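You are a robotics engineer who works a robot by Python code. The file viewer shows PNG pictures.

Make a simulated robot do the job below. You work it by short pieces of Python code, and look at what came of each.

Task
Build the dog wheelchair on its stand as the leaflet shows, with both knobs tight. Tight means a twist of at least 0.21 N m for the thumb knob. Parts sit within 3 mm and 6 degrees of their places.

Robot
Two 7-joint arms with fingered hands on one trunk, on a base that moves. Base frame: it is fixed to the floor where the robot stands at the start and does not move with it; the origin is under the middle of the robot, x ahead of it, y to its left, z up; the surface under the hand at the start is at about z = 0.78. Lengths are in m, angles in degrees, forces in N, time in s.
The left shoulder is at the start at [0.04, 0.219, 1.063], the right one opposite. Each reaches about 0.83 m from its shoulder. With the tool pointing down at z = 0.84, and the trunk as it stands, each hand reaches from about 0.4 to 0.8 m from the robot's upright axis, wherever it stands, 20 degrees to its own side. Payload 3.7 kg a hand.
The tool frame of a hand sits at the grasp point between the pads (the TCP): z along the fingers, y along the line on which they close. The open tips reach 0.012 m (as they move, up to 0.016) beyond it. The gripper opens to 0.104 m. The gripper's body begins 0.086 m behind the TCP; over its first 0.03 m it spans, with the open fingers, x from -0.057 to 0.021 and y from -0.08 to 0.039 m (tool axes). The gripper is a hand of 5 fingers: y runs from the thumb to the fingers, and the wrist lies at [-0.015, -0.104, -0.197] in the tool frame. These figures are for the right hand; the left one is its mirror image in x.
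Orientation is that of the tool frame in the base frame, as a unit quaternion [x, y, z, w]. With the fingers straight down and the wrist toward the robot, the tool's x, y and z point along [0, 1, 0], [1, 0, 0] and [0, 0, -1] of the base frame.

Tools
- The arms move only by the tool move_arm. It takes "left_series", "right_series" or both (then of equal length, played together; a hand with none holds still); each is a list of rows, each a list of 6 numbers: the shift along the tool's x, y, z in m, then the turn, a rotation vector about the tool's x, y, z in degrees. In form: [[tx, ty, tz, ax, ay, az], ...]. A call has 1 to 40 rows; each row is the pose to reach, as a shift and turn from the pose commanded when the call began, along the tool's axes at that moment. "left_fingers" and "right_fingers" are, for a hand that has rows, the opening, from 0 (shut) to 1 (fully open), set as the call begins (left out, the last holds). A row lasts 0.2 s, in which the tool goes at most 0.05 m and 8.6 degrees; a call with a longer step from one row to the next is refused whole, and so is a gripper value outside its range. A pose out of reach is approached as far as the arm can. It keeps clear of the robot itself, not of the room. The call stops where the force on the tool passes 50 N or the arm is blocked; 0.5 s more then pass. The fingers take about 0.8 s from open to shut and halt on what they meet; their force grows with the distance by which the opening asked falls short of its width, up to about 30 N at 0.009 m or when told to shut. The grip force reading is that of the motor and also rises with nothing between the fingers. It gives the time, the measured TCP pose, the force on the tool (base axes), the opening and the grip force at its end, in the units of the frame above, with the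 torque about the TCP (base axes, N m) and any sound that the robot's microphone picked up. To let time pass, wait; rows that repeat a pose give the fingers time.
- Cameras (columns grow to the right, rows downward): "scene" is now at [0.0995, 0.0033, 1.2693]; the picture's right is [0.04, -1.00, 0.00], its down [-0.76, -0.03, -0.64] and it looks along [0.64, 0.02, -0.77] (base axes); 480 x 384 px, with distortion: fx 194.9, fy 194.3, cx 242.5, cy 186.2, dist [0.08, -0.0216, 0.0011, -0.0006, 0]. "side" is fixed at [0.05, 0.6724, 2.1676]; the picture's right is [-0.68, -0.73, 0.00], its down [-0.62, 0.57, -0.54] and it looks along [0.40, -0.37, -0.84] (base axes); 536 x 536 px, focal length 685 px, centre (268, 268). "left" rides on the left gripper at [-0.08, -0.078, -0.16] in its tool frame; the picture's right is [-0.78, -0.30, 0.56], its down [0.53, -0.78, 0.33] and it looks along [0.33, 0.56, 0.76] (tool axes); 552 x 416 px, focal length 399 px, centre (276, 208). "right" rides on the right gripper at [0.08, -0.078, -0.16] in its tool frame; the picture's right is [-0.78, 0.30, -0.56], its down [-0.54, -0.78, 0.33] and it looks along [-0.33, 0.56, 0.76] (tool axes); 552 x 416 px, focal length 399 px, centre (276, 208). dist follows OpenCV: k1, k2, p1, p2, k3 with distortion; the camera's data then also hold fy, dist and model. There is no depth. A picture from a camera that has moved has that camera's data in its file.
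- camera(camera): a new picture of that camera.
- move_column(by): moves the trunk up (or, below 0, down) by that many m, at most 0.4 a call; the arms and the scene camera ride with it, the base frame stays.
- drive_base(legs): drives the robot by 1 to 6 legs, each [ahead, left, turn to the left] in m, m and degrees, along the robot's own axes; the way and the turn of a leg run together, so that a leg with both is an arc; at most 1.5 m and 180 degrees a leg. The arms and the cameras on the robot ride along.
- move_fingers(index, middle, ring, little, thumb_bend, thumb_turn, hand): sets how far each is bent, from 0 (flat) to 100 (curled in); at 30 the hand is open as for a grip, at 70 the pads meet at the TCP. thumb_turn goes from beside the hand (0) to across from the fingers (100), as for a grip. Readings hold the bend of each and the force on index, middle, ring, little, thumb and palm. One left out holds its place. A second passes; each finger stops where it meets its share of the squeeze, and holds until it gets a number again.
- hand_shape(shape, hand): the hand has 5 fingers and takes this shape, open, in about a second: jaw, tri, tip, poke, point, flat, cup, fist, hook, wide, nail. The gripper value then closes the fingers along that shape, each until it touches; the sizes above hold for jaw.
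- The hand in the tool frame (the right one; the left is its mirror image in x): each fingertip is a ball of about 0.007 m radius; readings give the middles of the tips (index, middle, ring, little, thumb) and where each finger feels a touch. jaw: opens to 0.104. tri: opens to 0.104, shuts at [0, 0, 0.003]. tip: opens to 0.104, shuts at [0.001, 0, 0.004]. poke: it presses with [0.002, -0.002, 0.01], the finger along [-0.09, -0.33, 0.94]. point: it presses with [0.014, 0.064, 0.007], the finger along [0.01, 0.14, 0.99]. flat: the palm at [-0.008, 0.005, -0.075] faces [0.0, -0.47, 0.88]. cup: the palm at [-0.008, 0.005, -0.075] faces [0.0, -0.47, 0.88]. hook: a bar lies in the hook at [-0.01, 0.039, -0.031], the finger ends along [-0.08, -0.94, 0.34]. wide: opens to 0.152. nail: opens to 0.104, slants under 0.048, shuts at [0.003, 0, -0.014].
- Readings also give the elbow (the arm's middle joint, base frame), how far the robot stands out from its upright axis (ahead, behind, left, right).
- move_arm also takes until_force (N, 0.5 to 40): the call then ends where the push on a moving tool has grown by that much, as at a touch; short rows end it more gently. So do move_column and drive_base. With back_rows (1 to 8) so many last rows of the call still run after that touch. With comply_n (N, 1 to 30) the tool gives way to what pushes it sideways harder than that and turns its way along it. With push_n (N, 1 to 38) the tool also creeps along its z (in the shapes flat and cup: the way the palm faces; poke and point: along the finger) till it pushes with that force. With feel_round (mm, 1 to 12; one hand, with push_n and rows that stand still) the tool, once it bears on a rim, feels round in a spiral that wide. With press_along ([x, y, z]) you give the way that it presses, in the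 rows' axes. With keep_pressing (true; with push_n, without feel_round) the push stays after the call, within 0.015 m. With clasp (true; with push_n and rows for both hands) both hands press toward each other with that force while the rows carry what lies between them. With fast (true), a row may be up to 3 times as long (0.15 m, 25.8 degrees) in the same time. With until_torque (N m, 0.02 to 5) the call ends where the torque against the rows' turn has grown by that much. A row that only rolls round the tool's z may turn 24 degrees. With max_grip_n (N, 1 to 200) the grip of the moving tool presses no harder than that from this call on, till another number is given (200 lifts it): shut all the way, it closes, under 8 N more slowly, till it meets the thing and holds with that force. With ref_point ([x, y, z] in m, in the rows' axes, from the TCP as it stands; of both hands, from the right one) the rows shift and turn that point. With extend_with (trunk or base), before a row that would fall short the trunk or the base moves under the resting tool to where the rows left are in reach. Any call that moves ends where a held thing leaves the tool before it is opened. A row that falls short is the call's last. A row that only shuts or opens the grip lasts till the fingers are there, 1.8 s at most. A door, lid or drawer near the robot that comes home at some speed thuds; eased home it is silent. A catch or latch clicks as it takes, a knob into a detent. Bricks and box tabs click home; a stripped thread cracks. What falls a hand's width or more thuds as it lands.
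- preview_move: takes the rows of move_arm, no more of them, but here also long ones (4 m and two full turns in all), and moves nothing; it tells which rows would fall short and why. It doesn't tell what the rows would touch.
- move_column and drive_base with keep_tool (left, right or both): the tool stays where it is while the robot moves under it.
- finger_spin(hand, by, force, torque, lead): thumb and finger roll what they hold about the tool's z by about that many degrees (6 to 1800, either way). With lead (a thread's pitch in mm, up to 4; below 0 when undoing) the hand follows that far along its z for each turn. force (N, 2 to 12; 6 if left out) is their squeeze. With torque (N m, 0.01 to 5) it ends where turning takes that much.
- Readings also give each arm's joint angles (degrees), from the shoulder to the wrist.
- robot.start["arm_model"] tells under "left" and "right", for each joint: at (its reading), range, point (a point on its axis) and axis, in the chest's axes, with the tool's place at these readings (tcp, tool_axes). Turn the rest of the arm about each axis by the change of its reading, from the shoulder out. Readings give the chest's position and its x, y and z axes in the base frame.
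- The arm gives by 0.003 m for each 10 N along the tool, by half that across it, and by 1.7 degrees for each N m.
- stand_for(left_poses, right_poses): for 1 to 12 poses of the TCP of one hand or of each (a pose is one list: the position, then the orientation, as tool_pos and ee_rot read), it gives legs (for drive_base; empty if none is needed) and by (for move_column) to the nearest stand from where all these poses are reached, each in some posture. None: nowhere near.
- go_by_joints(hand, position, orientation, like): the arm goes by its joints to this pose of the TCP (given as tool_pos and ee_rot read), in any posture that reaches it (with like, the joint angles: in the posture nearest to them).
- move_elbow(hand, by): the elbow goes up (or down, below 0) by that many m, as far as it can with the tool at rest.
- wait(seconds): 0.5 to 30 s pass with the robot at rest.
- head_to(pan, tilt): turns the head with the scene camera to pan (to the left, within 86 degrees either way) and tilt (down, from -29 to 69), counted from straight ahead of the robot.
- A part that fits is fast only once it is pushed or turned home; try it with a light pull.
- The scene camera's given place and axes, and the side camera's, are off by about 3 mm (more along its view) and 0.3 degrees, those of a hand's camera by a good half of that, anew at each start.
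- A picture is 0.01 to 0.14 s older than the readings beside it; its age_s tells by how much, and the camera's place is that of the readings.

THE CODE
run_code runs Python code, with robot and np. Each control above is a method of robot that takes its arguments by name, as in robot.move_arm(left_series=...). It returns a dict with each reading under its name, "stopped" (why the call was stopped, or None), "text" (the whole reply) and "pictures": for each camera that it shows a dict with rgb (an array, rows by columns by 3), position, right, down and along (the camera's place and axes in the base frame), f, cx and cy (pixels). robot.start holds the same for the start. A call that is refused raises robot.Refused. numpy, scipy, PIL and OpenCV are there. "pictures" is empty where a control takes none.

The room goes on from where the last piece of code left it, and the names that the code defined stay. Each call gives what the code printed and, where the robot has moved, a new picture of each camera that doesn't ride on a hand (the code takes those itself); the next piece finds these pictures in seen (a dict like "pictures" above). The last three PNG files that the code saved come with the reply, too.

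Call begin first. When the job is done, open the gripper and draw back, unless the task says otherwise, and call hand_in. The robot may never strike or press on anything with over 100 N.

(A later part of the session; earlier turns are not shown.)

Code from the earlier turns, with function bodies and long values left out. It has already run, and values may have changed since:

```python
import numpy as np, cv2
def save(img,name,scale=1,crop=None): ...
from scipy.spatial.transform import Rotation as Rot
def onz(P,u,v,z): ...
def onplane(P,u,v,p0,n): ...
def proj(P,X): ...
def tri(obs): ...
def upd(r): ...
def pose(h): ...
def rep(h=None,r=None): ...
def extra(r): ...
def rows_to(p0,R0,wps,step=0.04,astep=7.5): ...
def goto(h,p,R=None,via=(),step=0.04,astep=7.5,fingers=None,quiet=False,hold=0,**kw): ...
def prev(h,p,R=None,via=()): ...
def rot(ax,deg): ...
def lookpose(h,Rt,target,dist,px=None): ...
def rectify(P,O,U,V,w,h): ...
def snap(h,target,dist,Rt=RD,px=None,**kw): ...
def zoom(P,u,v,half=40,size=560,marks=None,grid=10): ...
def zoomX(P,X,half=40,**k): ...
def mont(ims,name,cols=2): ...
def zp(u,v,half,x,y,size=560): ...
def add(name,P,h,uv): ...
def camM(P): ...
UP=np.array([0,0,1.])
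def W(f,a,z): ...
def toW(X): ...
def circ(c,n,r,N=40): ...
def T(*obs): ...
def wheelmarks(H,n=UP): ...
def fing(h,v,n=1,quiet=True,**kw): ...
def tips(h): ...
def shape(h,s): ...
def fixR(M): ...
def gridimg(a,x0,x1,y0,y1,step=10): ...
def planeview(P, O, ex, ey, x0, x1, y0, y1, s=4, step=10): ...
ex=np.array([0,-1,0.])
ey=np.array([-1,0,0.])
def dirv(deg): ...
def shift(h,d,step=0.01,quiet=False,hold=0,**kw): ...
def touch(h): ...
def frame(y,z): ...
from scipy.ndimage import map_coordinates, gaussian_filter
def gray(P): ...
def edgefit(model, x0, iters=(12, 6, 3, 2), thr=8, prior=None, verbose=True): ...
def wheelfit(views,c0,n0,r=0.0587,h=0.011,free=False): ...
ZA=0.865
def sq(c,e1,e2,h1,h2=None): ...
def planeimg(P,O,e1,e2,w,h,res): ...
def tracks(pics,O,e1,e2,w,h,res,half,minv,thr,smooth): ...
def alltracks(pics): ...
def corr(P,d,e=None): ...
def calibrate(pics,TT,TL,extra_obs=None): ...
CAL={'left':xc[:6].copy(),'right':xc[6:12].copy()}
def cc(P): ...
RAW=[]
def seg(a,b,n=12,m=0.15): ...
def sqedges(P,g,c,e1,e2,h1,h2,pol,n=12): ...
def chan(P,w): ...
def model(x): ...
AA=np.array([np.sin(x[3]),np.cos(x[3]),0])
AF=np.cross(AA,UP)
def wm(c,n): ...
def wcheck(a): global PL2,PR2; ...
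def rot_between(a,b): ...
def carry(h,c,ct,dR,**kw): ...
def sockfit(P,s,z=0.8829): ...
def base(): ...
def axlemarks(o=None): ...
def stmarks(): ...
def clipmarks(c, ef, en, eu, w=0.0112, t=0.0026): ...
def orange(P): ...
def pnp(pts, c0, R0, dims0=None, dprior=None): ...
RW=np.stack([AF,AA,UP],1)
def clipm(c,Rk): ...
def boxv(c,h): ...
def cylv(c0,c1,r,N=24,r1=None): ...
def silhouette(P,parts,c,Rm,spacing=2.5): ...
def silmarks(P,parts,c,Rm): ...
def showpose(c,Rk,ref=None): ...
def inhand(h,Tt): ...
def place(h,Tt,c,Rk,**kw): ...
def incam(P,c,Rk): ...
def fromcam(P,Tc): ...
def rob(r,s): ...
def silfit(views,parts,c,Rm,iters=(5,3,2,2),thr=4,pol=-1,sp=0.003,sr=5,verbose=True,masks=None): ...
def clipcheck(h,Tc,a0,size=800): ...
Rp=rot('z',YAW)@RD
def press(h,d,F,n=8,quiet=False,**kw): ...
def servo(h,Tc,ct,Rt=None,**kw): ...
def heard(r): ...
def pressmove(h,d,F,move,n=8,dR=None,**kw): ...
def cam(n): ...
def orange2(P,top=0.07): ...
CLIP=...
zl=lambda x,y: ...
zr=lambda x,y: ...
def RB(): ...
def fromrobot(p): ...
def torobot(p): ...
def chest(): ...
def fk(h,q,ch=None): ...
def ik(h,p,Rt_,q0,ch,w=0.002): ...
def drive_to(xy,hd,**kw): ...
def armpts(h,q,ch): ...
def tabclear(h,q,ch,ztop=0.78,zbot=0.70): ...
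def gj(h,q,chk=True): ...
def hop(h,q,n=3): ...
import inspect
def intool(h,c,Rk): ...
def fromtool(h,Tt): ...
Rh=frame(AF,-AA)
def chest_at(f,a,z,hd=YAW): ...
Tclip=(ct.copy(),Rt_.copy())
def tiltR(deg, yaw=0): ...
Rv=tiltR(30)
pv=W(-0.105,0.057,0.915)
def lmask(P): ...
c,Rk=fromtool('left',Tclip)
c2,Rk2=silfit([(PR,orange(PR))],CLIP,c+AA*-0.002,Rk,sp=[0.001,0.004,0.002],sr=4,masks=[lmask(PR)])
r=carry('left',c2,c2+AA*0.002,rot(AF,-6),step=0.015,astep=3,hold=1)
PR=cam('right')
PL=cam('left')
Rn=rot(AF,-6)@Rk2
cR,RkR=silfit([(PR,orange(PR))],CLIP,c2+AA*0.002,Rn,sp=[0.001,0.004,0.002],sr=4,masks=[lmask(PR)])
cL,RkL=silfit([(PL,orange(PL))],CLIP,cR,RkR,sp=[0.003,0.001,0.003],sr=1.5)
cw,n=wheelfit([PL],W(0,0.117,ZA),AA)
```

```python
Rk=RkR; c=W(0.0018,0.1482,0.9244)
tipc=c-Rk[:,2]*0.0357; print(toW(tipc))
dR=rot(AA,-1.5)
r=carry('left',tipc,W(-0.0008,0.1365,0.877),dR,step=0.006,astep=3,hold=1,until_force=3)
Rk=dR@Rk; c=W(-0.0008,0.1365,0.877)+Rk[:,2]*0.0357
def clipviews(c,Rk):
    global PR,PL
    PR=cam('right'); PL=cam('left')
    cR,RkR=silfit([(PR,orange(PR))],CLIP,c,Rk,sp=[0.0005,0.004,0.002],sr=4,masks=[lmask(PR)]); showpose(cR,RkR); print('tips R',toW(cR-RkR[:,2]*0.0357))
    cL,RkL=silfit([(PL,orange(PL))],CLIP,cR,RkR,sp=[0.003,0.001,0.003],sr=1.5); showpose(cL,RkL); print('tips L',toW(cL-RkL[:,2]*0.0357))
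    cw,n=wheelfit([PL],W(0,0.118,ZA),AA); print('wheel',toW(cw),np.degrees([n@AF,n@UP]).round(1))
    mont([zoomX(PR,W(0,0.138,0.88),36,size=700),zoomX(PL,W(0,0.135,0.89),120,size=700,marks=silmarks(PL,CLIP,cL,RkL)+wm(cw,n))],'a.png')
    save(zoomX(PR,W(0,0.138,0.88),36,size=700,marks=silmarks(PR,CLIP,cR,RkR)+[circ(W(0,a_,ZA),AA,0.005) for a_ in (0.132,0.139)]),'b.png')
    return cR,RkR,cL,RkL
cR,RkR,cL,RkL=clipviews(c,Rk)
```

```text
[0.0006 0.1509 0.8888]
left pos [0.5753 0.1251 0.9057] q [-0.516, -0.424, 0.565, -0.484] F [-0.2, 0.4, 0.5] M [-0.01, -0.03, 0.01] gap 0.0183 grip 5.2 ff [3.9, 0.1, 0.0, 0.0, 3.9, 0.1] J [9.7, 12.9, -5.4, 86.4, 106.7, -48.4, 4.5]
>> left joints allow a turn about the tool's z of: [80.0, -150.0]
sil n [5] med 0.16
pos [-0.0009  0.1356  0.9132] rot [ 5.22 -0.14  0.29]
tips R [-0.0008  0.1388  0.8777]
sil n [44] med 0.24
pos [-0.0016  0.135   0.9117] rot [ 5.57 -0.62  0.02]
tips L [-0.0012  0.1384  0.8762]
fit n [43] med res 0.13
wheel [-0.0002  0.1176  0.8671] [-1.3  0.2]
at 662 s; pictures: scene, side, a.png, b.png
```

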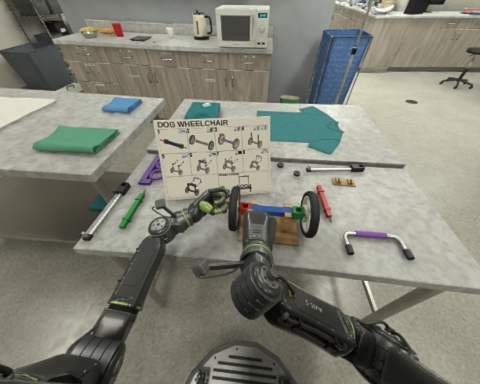

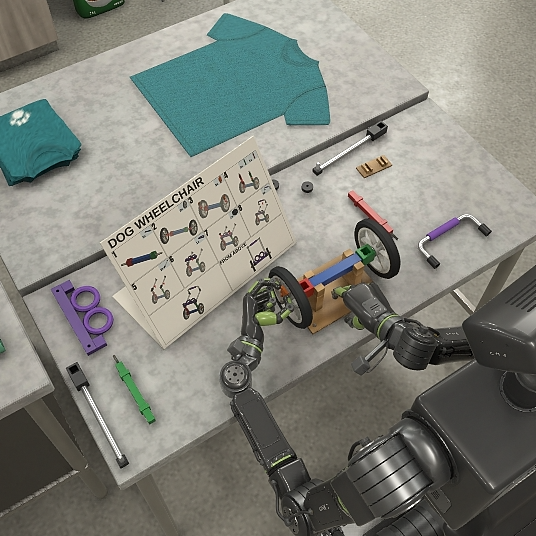

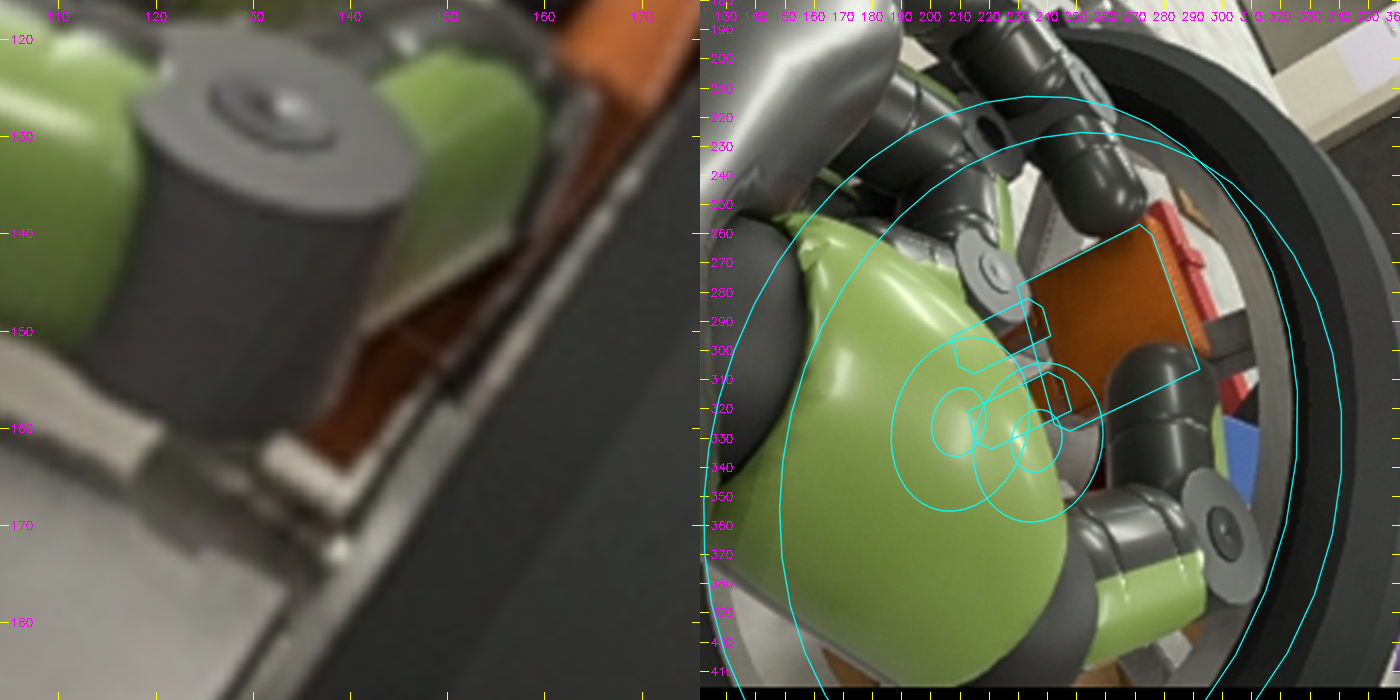

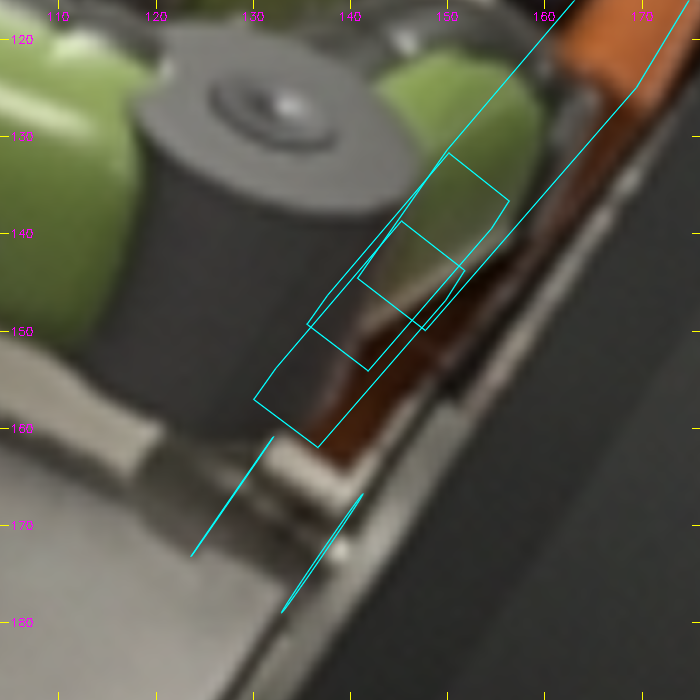

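```python
Rs=[corr(P_,CAL[n]) for P_,n in RAW if n=='right'][-4:]
def stubview(P,f=0.0): return planeview(P,W(f,0,0),-AA,-UP,-152,-124,-892,-854,s=18,step=2)
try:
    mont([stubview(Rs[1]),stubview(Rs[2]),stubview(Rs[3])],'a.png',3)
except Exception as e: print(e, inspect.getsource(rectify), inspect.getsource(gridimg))
```

```text
at 662 s; pictures: a.png
```

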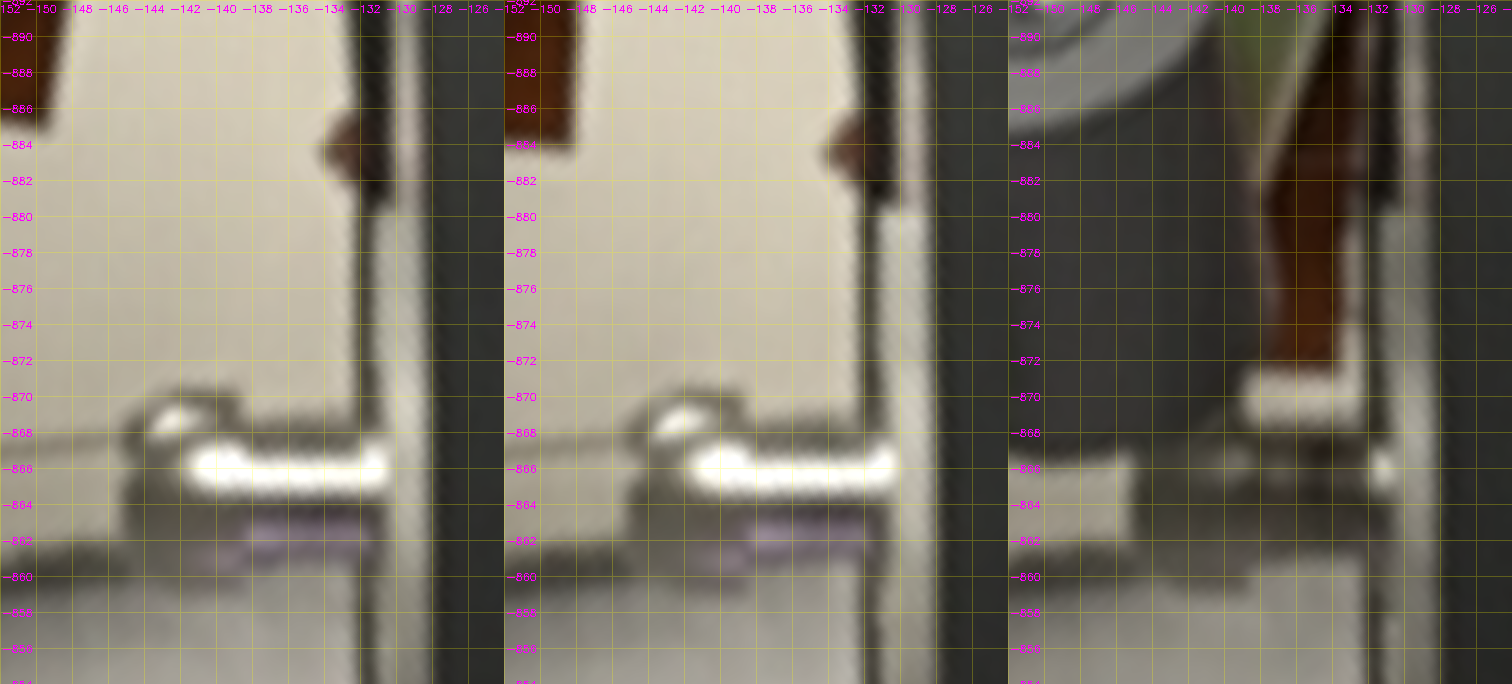

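```python
Ls=[corr(P_,CAL[n]) for P_,n in RAW if n=='left'][-2:]
Rk0=RW@Rot.from_rotvec(np.radians([4.3,1.4,0.1])).as_matrix()
c0,Rk0=silfit([(Ls[0],orange(Ls[0]))],CLIP,W(0.0018,0.1482,0.9245),Rk0,sp=[0.003,0.0005,0.003],sr=1.0); showpose(c0,Rk0)
Tc=incam(Ls[0],c0,Rk0)
for P_ in Ls:
    c,Rk=fromcam(P_,Tc); cw,n=wheelfit([P_],W(0,0.118,ZA),AA); print('clip',toW(c),'tip',toW(c-Rk[:,2]*0.0357),'wheel',toW(cw))
    # wheel with its axis fixed
    g=gray(P_)
    def model(x): 
        cc_=W(x[0],x[1]+0.118,ZA+x[2]); return [(P_,g,circ(cc_+AA*0.0098,AA,0.0591,120),circ(cc_+AA*0.0098,AA,0.0621,120),-1)]
    x=edgefit(model,np.zeros(3),thr=15,prior=lambda x:np.array([x[1]*1e3])); print('fixed axis',x)
save(zoomX(PL,W(0,0.135,0.89),90,size=900,marks=silmarks(PL,CLIP,c,Rk)+wm(cw,n)),'a.png')
```

```text
sil n [62] med 0.24
pos [0.0018 0.1482 0.9242] rot [4.82 1.15 0.16]
fit n [38] med res 0.2
clip [0.0018 0.1482 0.9242] tip [0.0011 0.1512 0.8886] wheel [-0.0011  0.1183  0.8657]
fit n [37] med res 0.21
fixed axis [-0.0003  0.0003 -0.0001]
fit n [43] med res 0.13
clip [-0.0006  0.1338  0.9147] tip [-0.0006  0.1365  0.8791] wheel [-0.0002  0.1176  0.8671]
fit n [44] med res 0.23
fixed axis [-0.0003 -0.0004  0.0015]
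at 662 s; pictures: a.png
```

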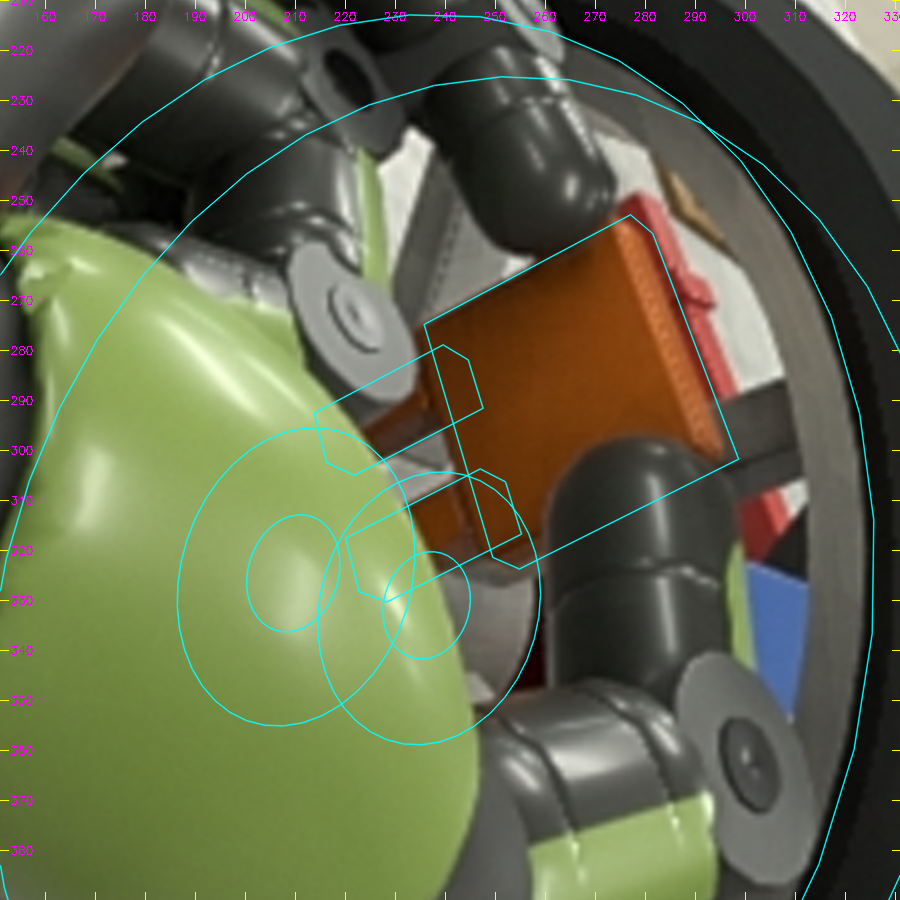

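```python
r=shift('left',-AA*0.0006+AF*0.0002,quiet=True)
r=shift('left',-UP*0.011,step=0.002,until_force=2.0,hold=1); touch('left')
PR=cam('right'); PL=cam('left')
c,Rk=fromcam(PL,Tc); cw,n=wheelfit([PL],W(0,0.118,ZA),AA); print('clip-wheel',toW(c)-toW(cw))
save(stubview(PR),'b.png'); save(zoomX(PL,W(0,0.135,0.88),90,size=700,marks=silmarks(PL,CLIP,c,Rk)+wm(cw,n)),'a.png')
```

```text
left pos [0.5765 0.1247 0.8951] q [-0.514, -0.425, 0.566, -0.484] F [0.0, 0.6, -0.6] M [0.0, 0.0, 0.0] gap 0.0184 grip 5.0 ff [4.9, 0.0, 0.1, 0.0, 4.8, 0.0] J [9.8, 12.0, -5.0, 84.3, 107.4, -49.3, 2.1]
>> left joints allow a turn about the tool's z of: [70.0, -150.0]
['left_touch: [[-0.0005, 0.0121, -0.0094], -, -, -, [-0.0003, -0.0118, -0.0091]]'] [[-3.2, 15.4, -13.8], [9.0, -1.9, -57.4], [25.6, -4.4, -63.8], [36.7, -5.6, -69.0], [-2.3, -18.1, -15.2]]
fit n [48] med res 0.12
clip-wheel [0.0006 0.0154 0.0373]
at 664 s; pictures: scene, side, b.png, a.png
```

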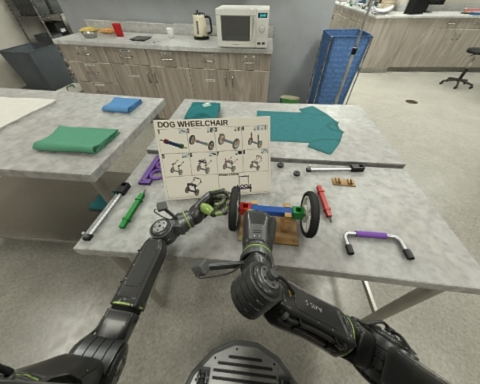

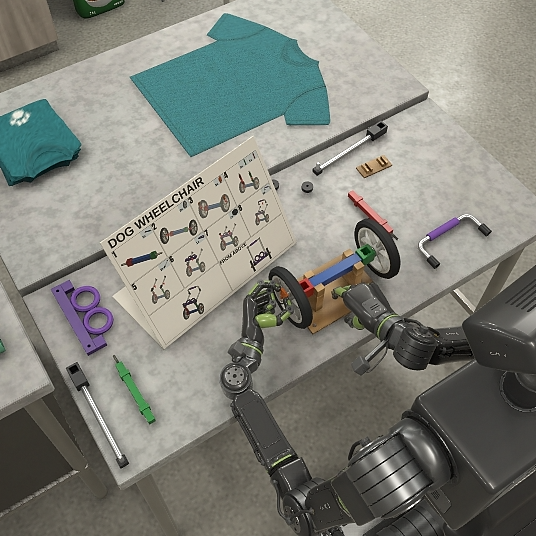

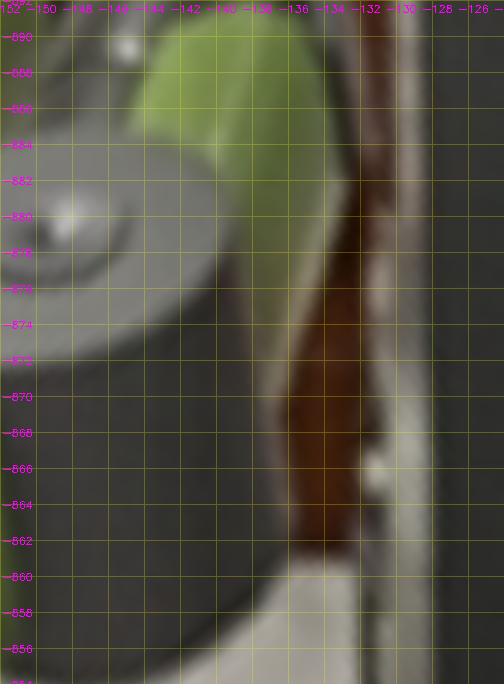

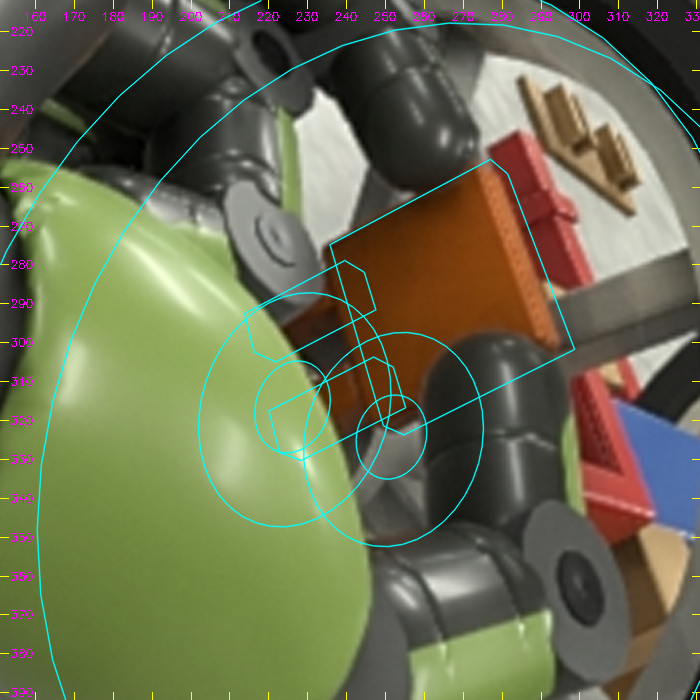

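```python
r=goto('right',W(-0.10,0.0,0.97),Rv,step=0.03,quiet=True)
r=upd(robot.move_arm(right_series=[[0]*6],max_grip_n=200))
r=shape('right','poke'); extra(r)
pk=np.array([0.002,-0.002,0.01])
r=goto('right',W(0,-0.01,0.895)-Rp@pk,Rp,via=[(W(0,-0.01,0.94),Rp)],step=0.02,hold=1); print(toW(r['right_elbow'])); touch('right')
r=shift('right',-UP*0.025,step=0.003,until_force=4); touch('right')
print(toW(pose('right')[0]))
```

```text
right pos [ 0.5543 -0.0112  0.9029] q [0.766, 0.643, 0.001, -0.001] F [-0.1, 0.0, -0.2] M [-0.03, 0.01, 0.03] gap 0.0 grip 0.1 ff [0.0, 0.1, 0.0, 0.0, 0.0, 0.0] J [42.6, 13.5, -42.3, 107.1, 14.0, -101.7, 45.6]
>> right joints allow a turn about the tool's z of: [20.0, -210.0]
[-0.2439 -0.2296  0.9432]
[] [[2.4, 1.1, 2.8], [-8.8, -4.5, -47.0], [-24.8, -6.9, -55.6], [-36.8, -8.5, -62.3], [6.1, -3.0, -41.5]]
right pos [ 0.5529 -0.0108  0.8887] q [0.766, 0.643, 0.001, -0.001] F [-0.6, -0.6, 1.4] M [0.0, -0.01, -0.01] gap 0.0 grip 0.1 ff [0.7, 0.0, 0.0, 0.1, 0.0, 0.0] J [40.9, 14.0, -42.9, 106.5, 12.9, -99.5, 45.9]
STOPPED stopped in row 8 (right hand): the force on the tool changed by as much as was asked; the commanded pose now lies on the row's line, as far along as the tool got
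>> right joints allow a turn about the tool's z of: [30.0, -210.0] | stopped in row 8 (right hand): the force on the tool changed by as much as was asked; the commanded pose now lies on the row's line, as far along as the tool got
['right_touch: [[0.0045, 0.0033, 0.0109], -, -, -, -]'] [[2.2, -0.7, 3.1], [-8.8, -4.5, -47.0], [-24.8, -6.9, -55.6], [-36.8, -8.5, -62.3], [6.1, -3.0, -41.5]]
[ 0.0018 -0.0108  0.8887]
at 671 s; pictures: scene, side
```

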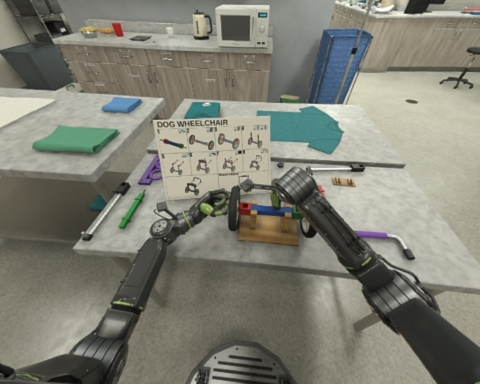

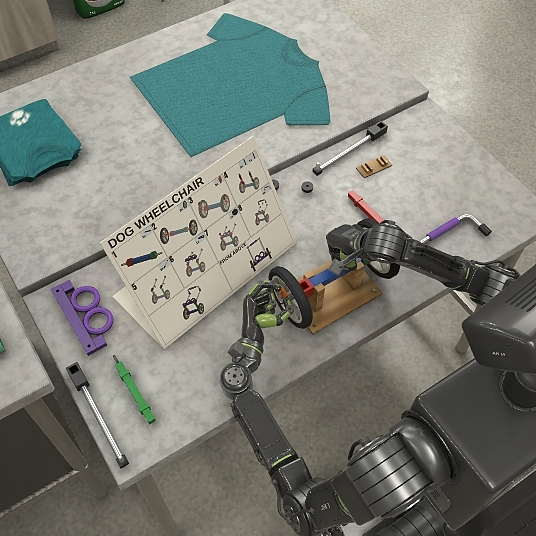

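```python
r=press('right',-UP,8,n=6,keep_pressing=True)
PL=cam('left'); c,Rk=fromcam(PL,Tc); cw,n=wheelfit([PL],W(0,0.118,ZA),AA); print('clip-wheel',toW(c)-toW(cw))
r=shift('left',AA*0.001-AF*0.0005,quiet=True)
r=shift('left',-UP*0.0135+AA*0.0005,step=0.003,until_force=6,hold=1); touch('left'); print(heard(r))
PL=cam('left'); c,Rk=fromcam(PL,Tc); cw,n=wheelfit([PL],W(0,0.118,ZA),AA); print('clip-wheel',toW(c)-toW(cw))
save(zoomX(PL,W(0,0.135,0.88),90,size=800,marks=silmarks(PL,CLIP,c,Rk)+wm(cw,n)),'a.png')
```

```text
right pos [ 0.5536 -0.0111  0.886 ] q [0.767, 0.642, 0.004, 0.0] F [-2.2, -1.5, 8.2] M [0.02, -0.02, 0.01] gap 0.0 grip 0.0 ff [9.0, 0.0, 0.0, 0.1, 0.0, 0.0] J [40.6, 14.0, -42.9, 106.3, 12.6, -98.8, 45.9]
>> right joints allow a turn about the tool's z of: [30.0, -210.0]
moved [ 0.0007 -0.0002 -0.0027]
fit n [50] med res 0.24
clip-wheel [-0.0005  0.0156  0.0374]
left pos [0.5755 0.1265 0.8825] q [-0.516, -0.422, 0.564, -0.487] F [0.7, -0.2, 4.3] M [0.02, 0.01, 0.01] gap 0.0192 grip 4.2 ff [5.1, 0.1, 0.0, 0.0, 4.1, 0.0] J [10.1, 13.3, -6.9, 81.3, 112.2, -48.8, -2.7]
>> left joints allow a turn about the tool's z of: [70.0, -150.0] | heard: snap
['left_touch: [[0.0001, 0.0109, -0.0089], -, -, -, [0.0, -0.0128, -0.0086]]'] [[-3.3, 16.7, -13.9], [9.0, -1.9, -57.4], [25.6, -4.4, -63.8], [36.7, -5.6, -69.0], [-2.4, -18.1, -15.6]]
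['heard: snap']
fit n [55] med res 0.22
clip-wheel [0.0013 0.0144 0.0245]
at 676 s; pictures: scene, side, a.png
```

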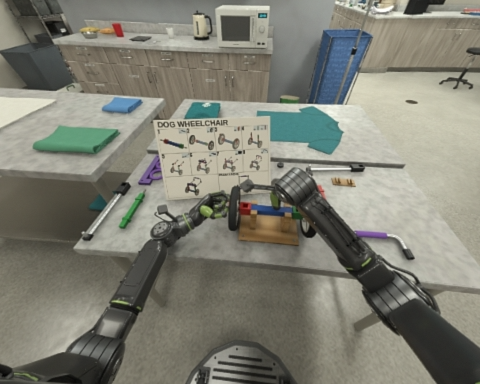

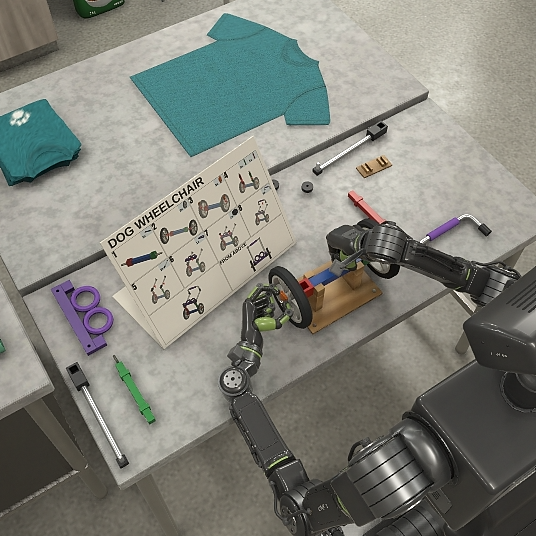

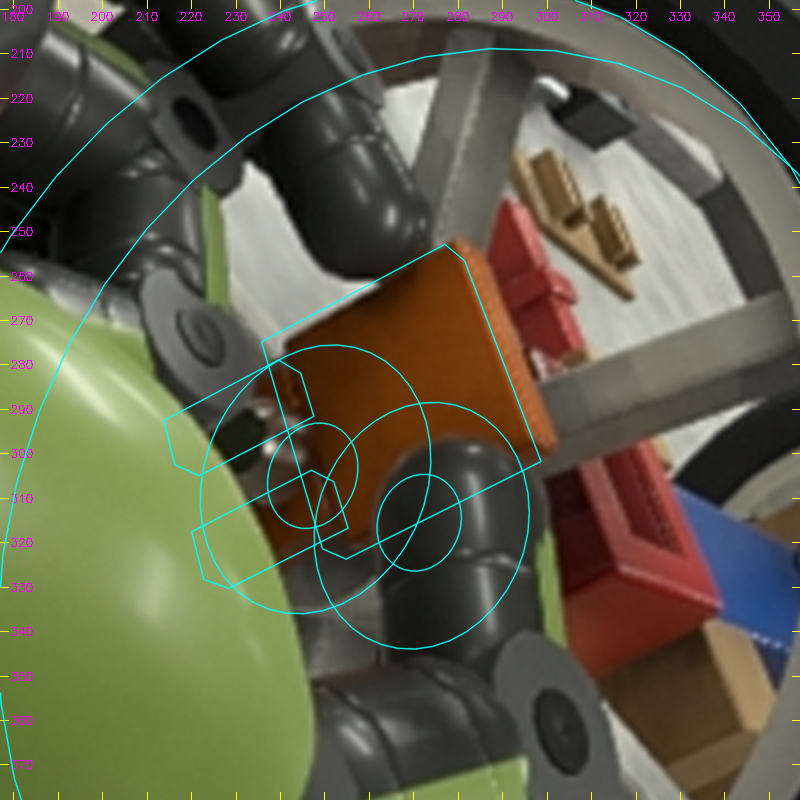

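```python
r=shift('left',UP*0.0004,quiet=True); print(r['left_force'],heard(r))
for g in (3,1.5):
    r=fing('left',0,n=2,max_grip_n=g); print(g,r['left_force'],r['left_finger forces'],heard(r))
r=fing('left',0.32,n=2); rep('left'); print(heard(r))
PL=cam('left'); save(zoomX(PL,W(0,0.135,0.88),90,size=800),'a.png')
```

```text
[0.8, 0.3, 3.9] []
3 [1.0, 0.5, 3.2] [3.7, 0.0, 0.1, 0.0, 3.4, 0.0] []
1.5 [1.1, 1.3, 1.4] [2.4, 0.0, 0.0, 0.0, 0.8, 0.0] []
left pos [0.5764 0.1255 0.8802] q [-0.518, -0.422, 0.564, -0.486] F [0.6, 0.7, 0.7] M [0.02, 0.0, 0.01] gap 0.0335 grip 0.1 ff [0.0, 0.0, 0.0, 0.1, 0.0, 0.0] J [9.9, 13.3, -6.9, 81.3, 112.1, -48.8, -2.8]
[]
at 679 s; pictures: scene, side, a.png
```

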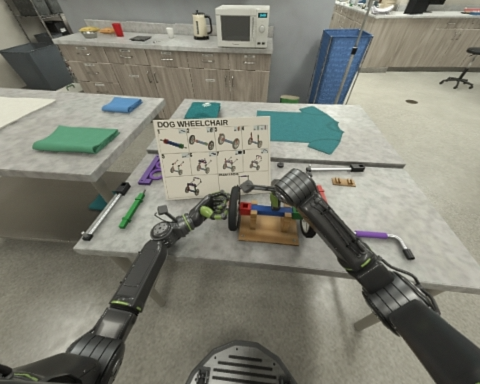

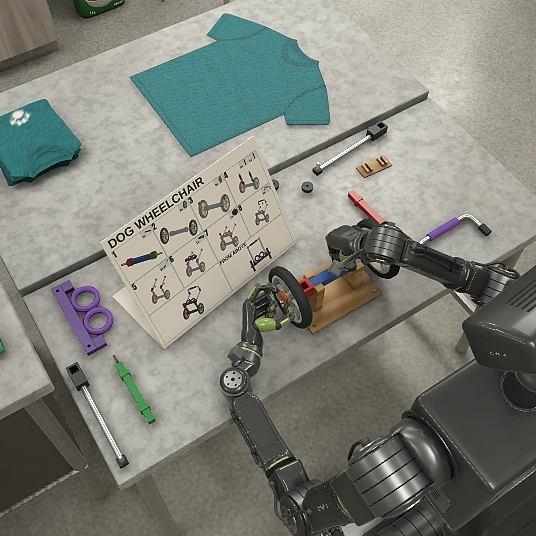

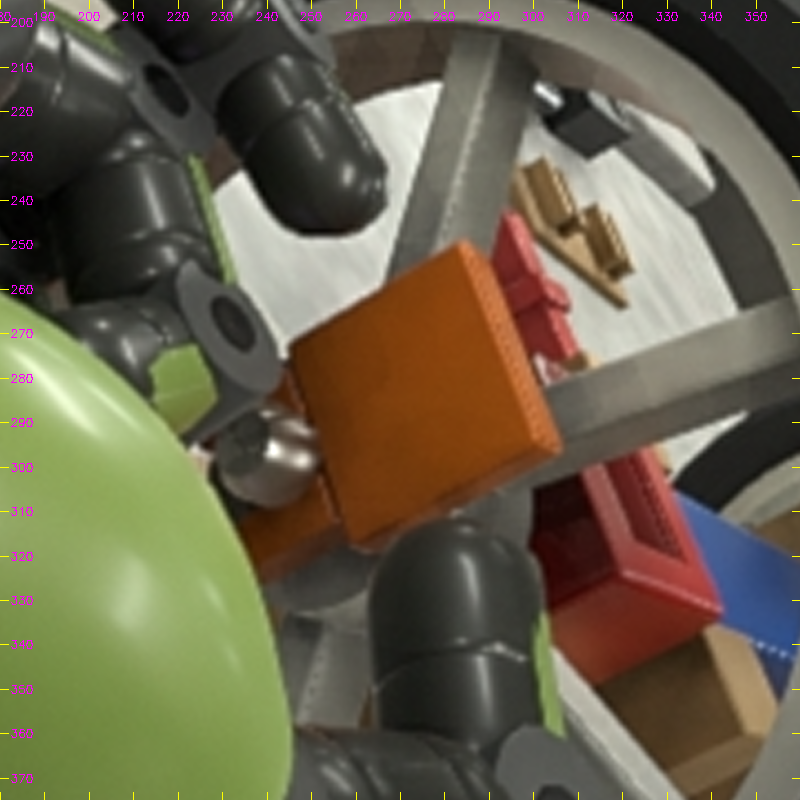

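```python
r=shift('left',AA*0.06+UP*0.004,step=0.012,quiet=True,max_grip_n=200); print(heard(r),r['left_force'])
PL=cam('left'); save(PL,'a.png',1.5)
r=shift('right',UP*0.012,step=0.004,quiet=True); print(heard(r))
r=shift('right',UP*0.09,step=0.03,quiet=True); print(heard(r))
r=goto('left',W(-0.03,0.26,1.0),Rh,step=0.03,quiet=True); print(heard(r))
r=goto('left',W(0.0,0.33,1.0),Rp,step=0.03,astep=6); print(toW(r['left_elbow']))
```

```text
[] [-0.9, 0.0, -1.0]
[]
[]
[]
left pos [0.6117 0.3257 0.9999] q [0.768, 0.641, -0.001, 0.001] F [0.8, 0.7, 0.0] M [-0.01, 0.0, -0.02] gap 0.0335 grip 0.1 ff [0.0, 0.0, 0.0, 0.0, 0.0, 0.0] J [54.7, 53.9, -36.6, 112.4, 53.5, -90.6, 38.9]
>> left joints allow a turn about the tool's z of: [190.0, -150.0]
[-0.3006  0.516   1.0628]
at 689 s; pictures: scene, side, a.png
```

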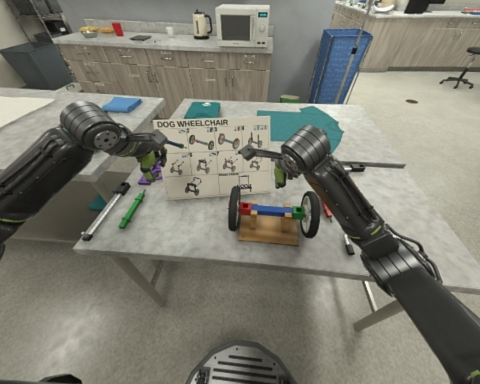

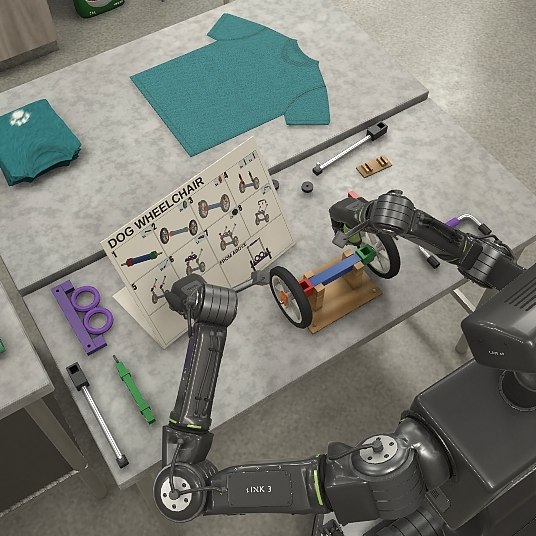

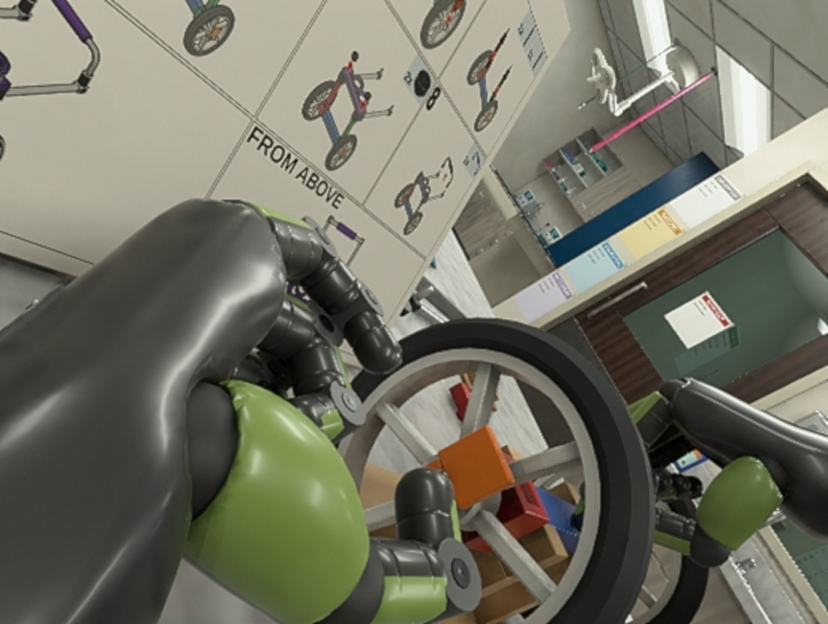

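```python
r=goto('right',W(0.0,-0.25,1.02),Rp,step=0.04,quiet=True)
r=shape('right','tri')
tg=np.array([0.64,-0.22,0.79])
A1=snap('right',tg,0.30,Rt=Rp,hold=1); print(toW(pose('right')[0]))
A2=snap('right',tg,0.30,Rt=rot('z',40)@Rp,hold=1); print(toW(pose('right')[0]))
save(A1,'a.png',2); save(A2,'b.png',2)
```

```text
right pos [ 0.5554 -0.2725  0.8893] q [0.766, 0.642, -0.003, 0.003] F [-0.7, -0.1, -0.2] M [0.01, 0.02, 0.0] gap 0.0973 grip 0.0 ff [0.0, 0.0, 0.0, 0.0, 0.0, 0.0] J [38.4, 46.9, -28.8, 97.8, 41.6, -76.7, 26.1]
>> right joints allow a turn about the tool's z of: [70.0, -120.0]
[ 0.0505 -0.2679  0.8893]
right pos [ 0.6071 -0.3132  0.8877] q [0.503, 0.864, 0.001, -0.001] F [0.1, 0.3, -0.3] M [0.0, -0.01, -0.03] gap 0.0973 grip 0.0 ff [0.1, 0.0, 0.1, 0.1, 0.0, 0.0] J [54.7, 40.3, -30.3, 59.8, 72.1, -73.8, -39.8]
>> right joints allow a turn about the tool's z of: [150.0, -30.0]
[ 0.1085 -0.2989  0.8877]
at 698 s; pictures: scene, side, a.png, b.png
```

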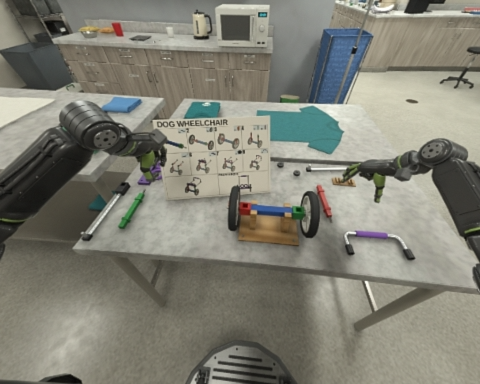

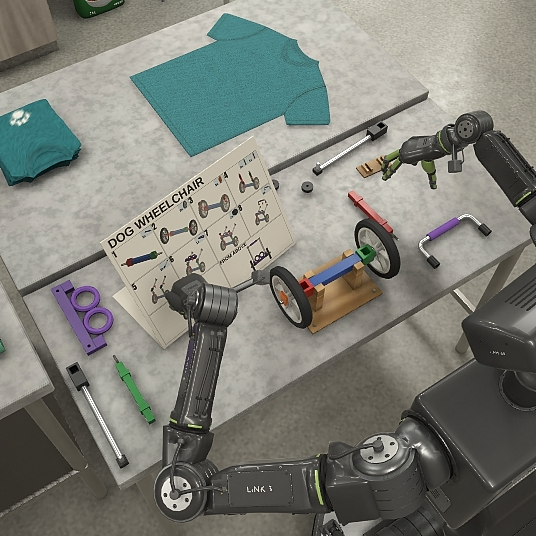

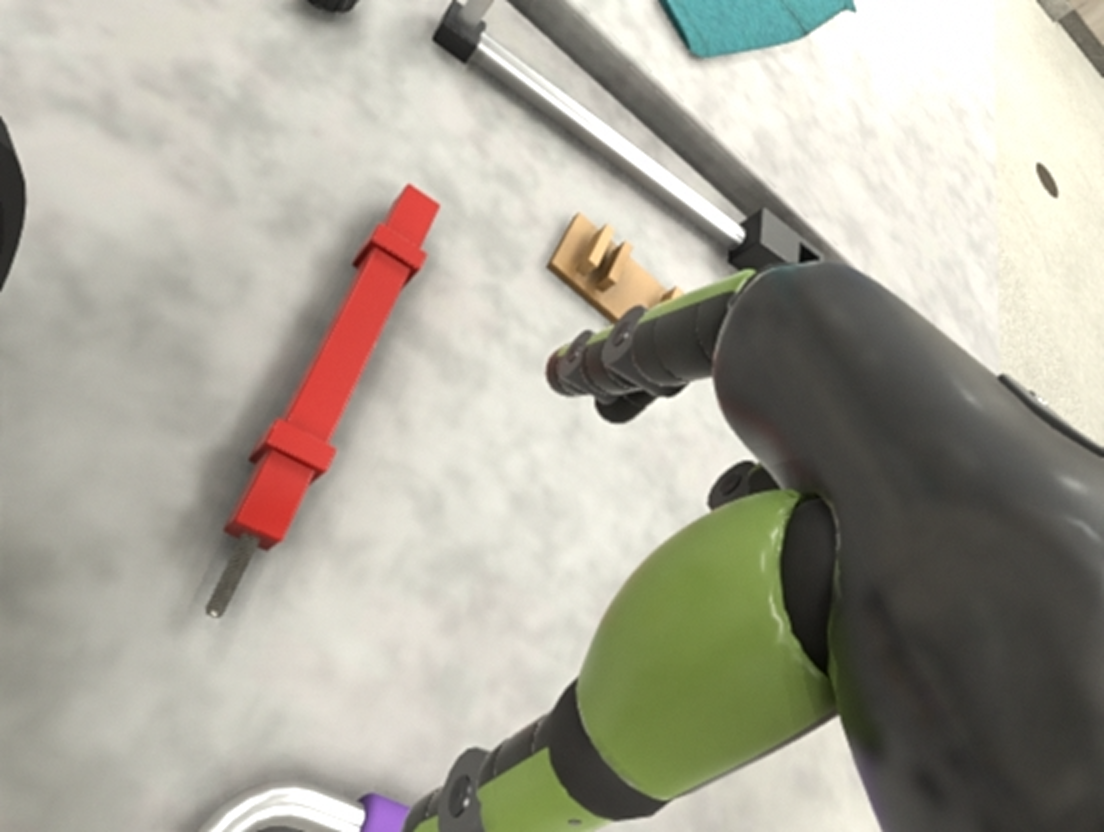

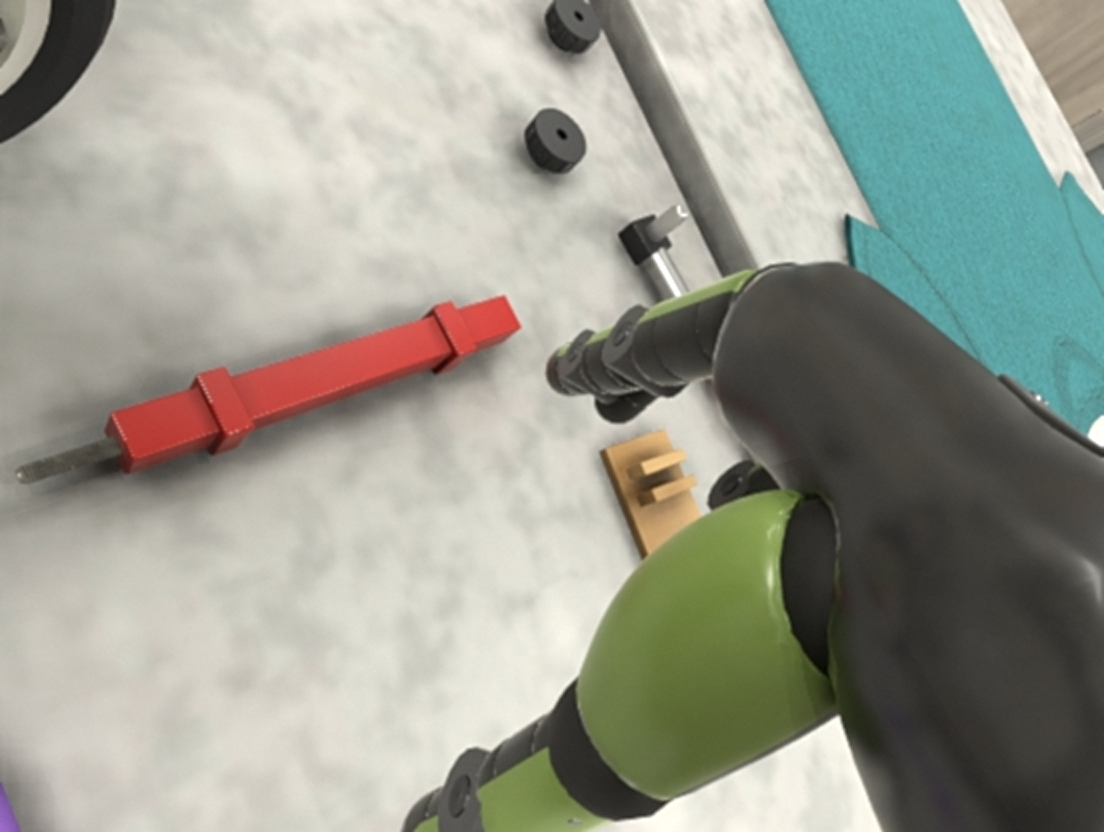

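```python
def red(P):
    a=P['rgb'].astype(float); return gaussian_filter((a[...,0]-a[...,1])/(a.sum(2)+30)*200,0.5)
def green(P):
    a=P['rgb'].astype(float); return gaussian_filter((a[...,1]-a[...,0])/(a.sum(2)+30)*200,0.5)
for nm,obs in {'foot L':[(A1,409/2,184/2),(A2,505/2,296/2)],'foot R':[(A1,439/2,205/2),(A2,521/2,326/2)],'top L':[(A1,236/2,519/2),(A2,110/2,414/2)],'top R':[(A1,278/2,540/2),(A2,133/2,459/2)],'stud':[(A1,214/2,611/2),(A2,20/2,475/2)]}.items():
    print(nm,tri(obs))
mont([planeview(A,[0,0,0.799],ex,-ey,520,740,190,250,s=6,step=10) for A in (A1,A2)],'a.png',1)
```

```text
foot L (array([ 0.7212, -0.2356,  0.7991]), array([0., 0.]))
foot R (array([ 0.7193, -0.2498,  0.7996]), array([0.0002, 0.0002]))
top L (array([ 0.5676, -0.2185,  0.8005]), array([0.0006, 0.0006]))
top R (array([ 0.5666, -0.2327,  0.7984]), array([0.0003, 0.0003]))
stud (array([ 0.5416, -0.2228,  0.794 ]), array([0.0007, 0.0007]))
at 698 s; pictures: a.png
```

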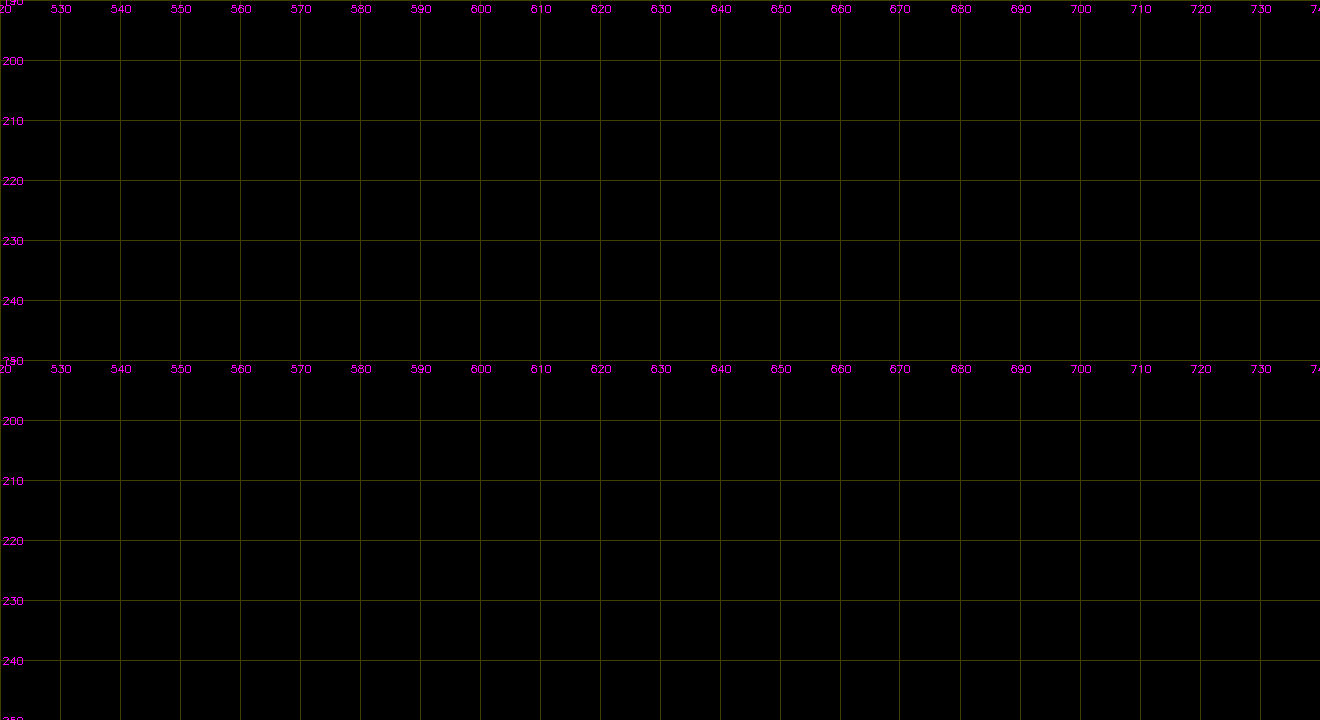

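```python
print(ex,ey)
EX=np.array([1.,0,0]); EY=np.array([0,1.,0])
foot=np.array([0.7203,-0.2427,0.7995]); top=np.array([0.5671,-0.2256,0.7995]); u=(top-foot)/np.linalg.norm(top-foot); print(u,np.linalg.norm(top-foot))
v=np.cross(u,UP)
mont([planeview(A,foot,u,v,-10,200,-25,25,s=7,step=5) for A in (A1,A2)],'a.png',1)
```

```text
[ 0. -1.  0.] [-1.  0.  0.]
[-0.9938  0.1109  0.    ] 0.1541513866301565
at 698 s; pictures: a.png
```

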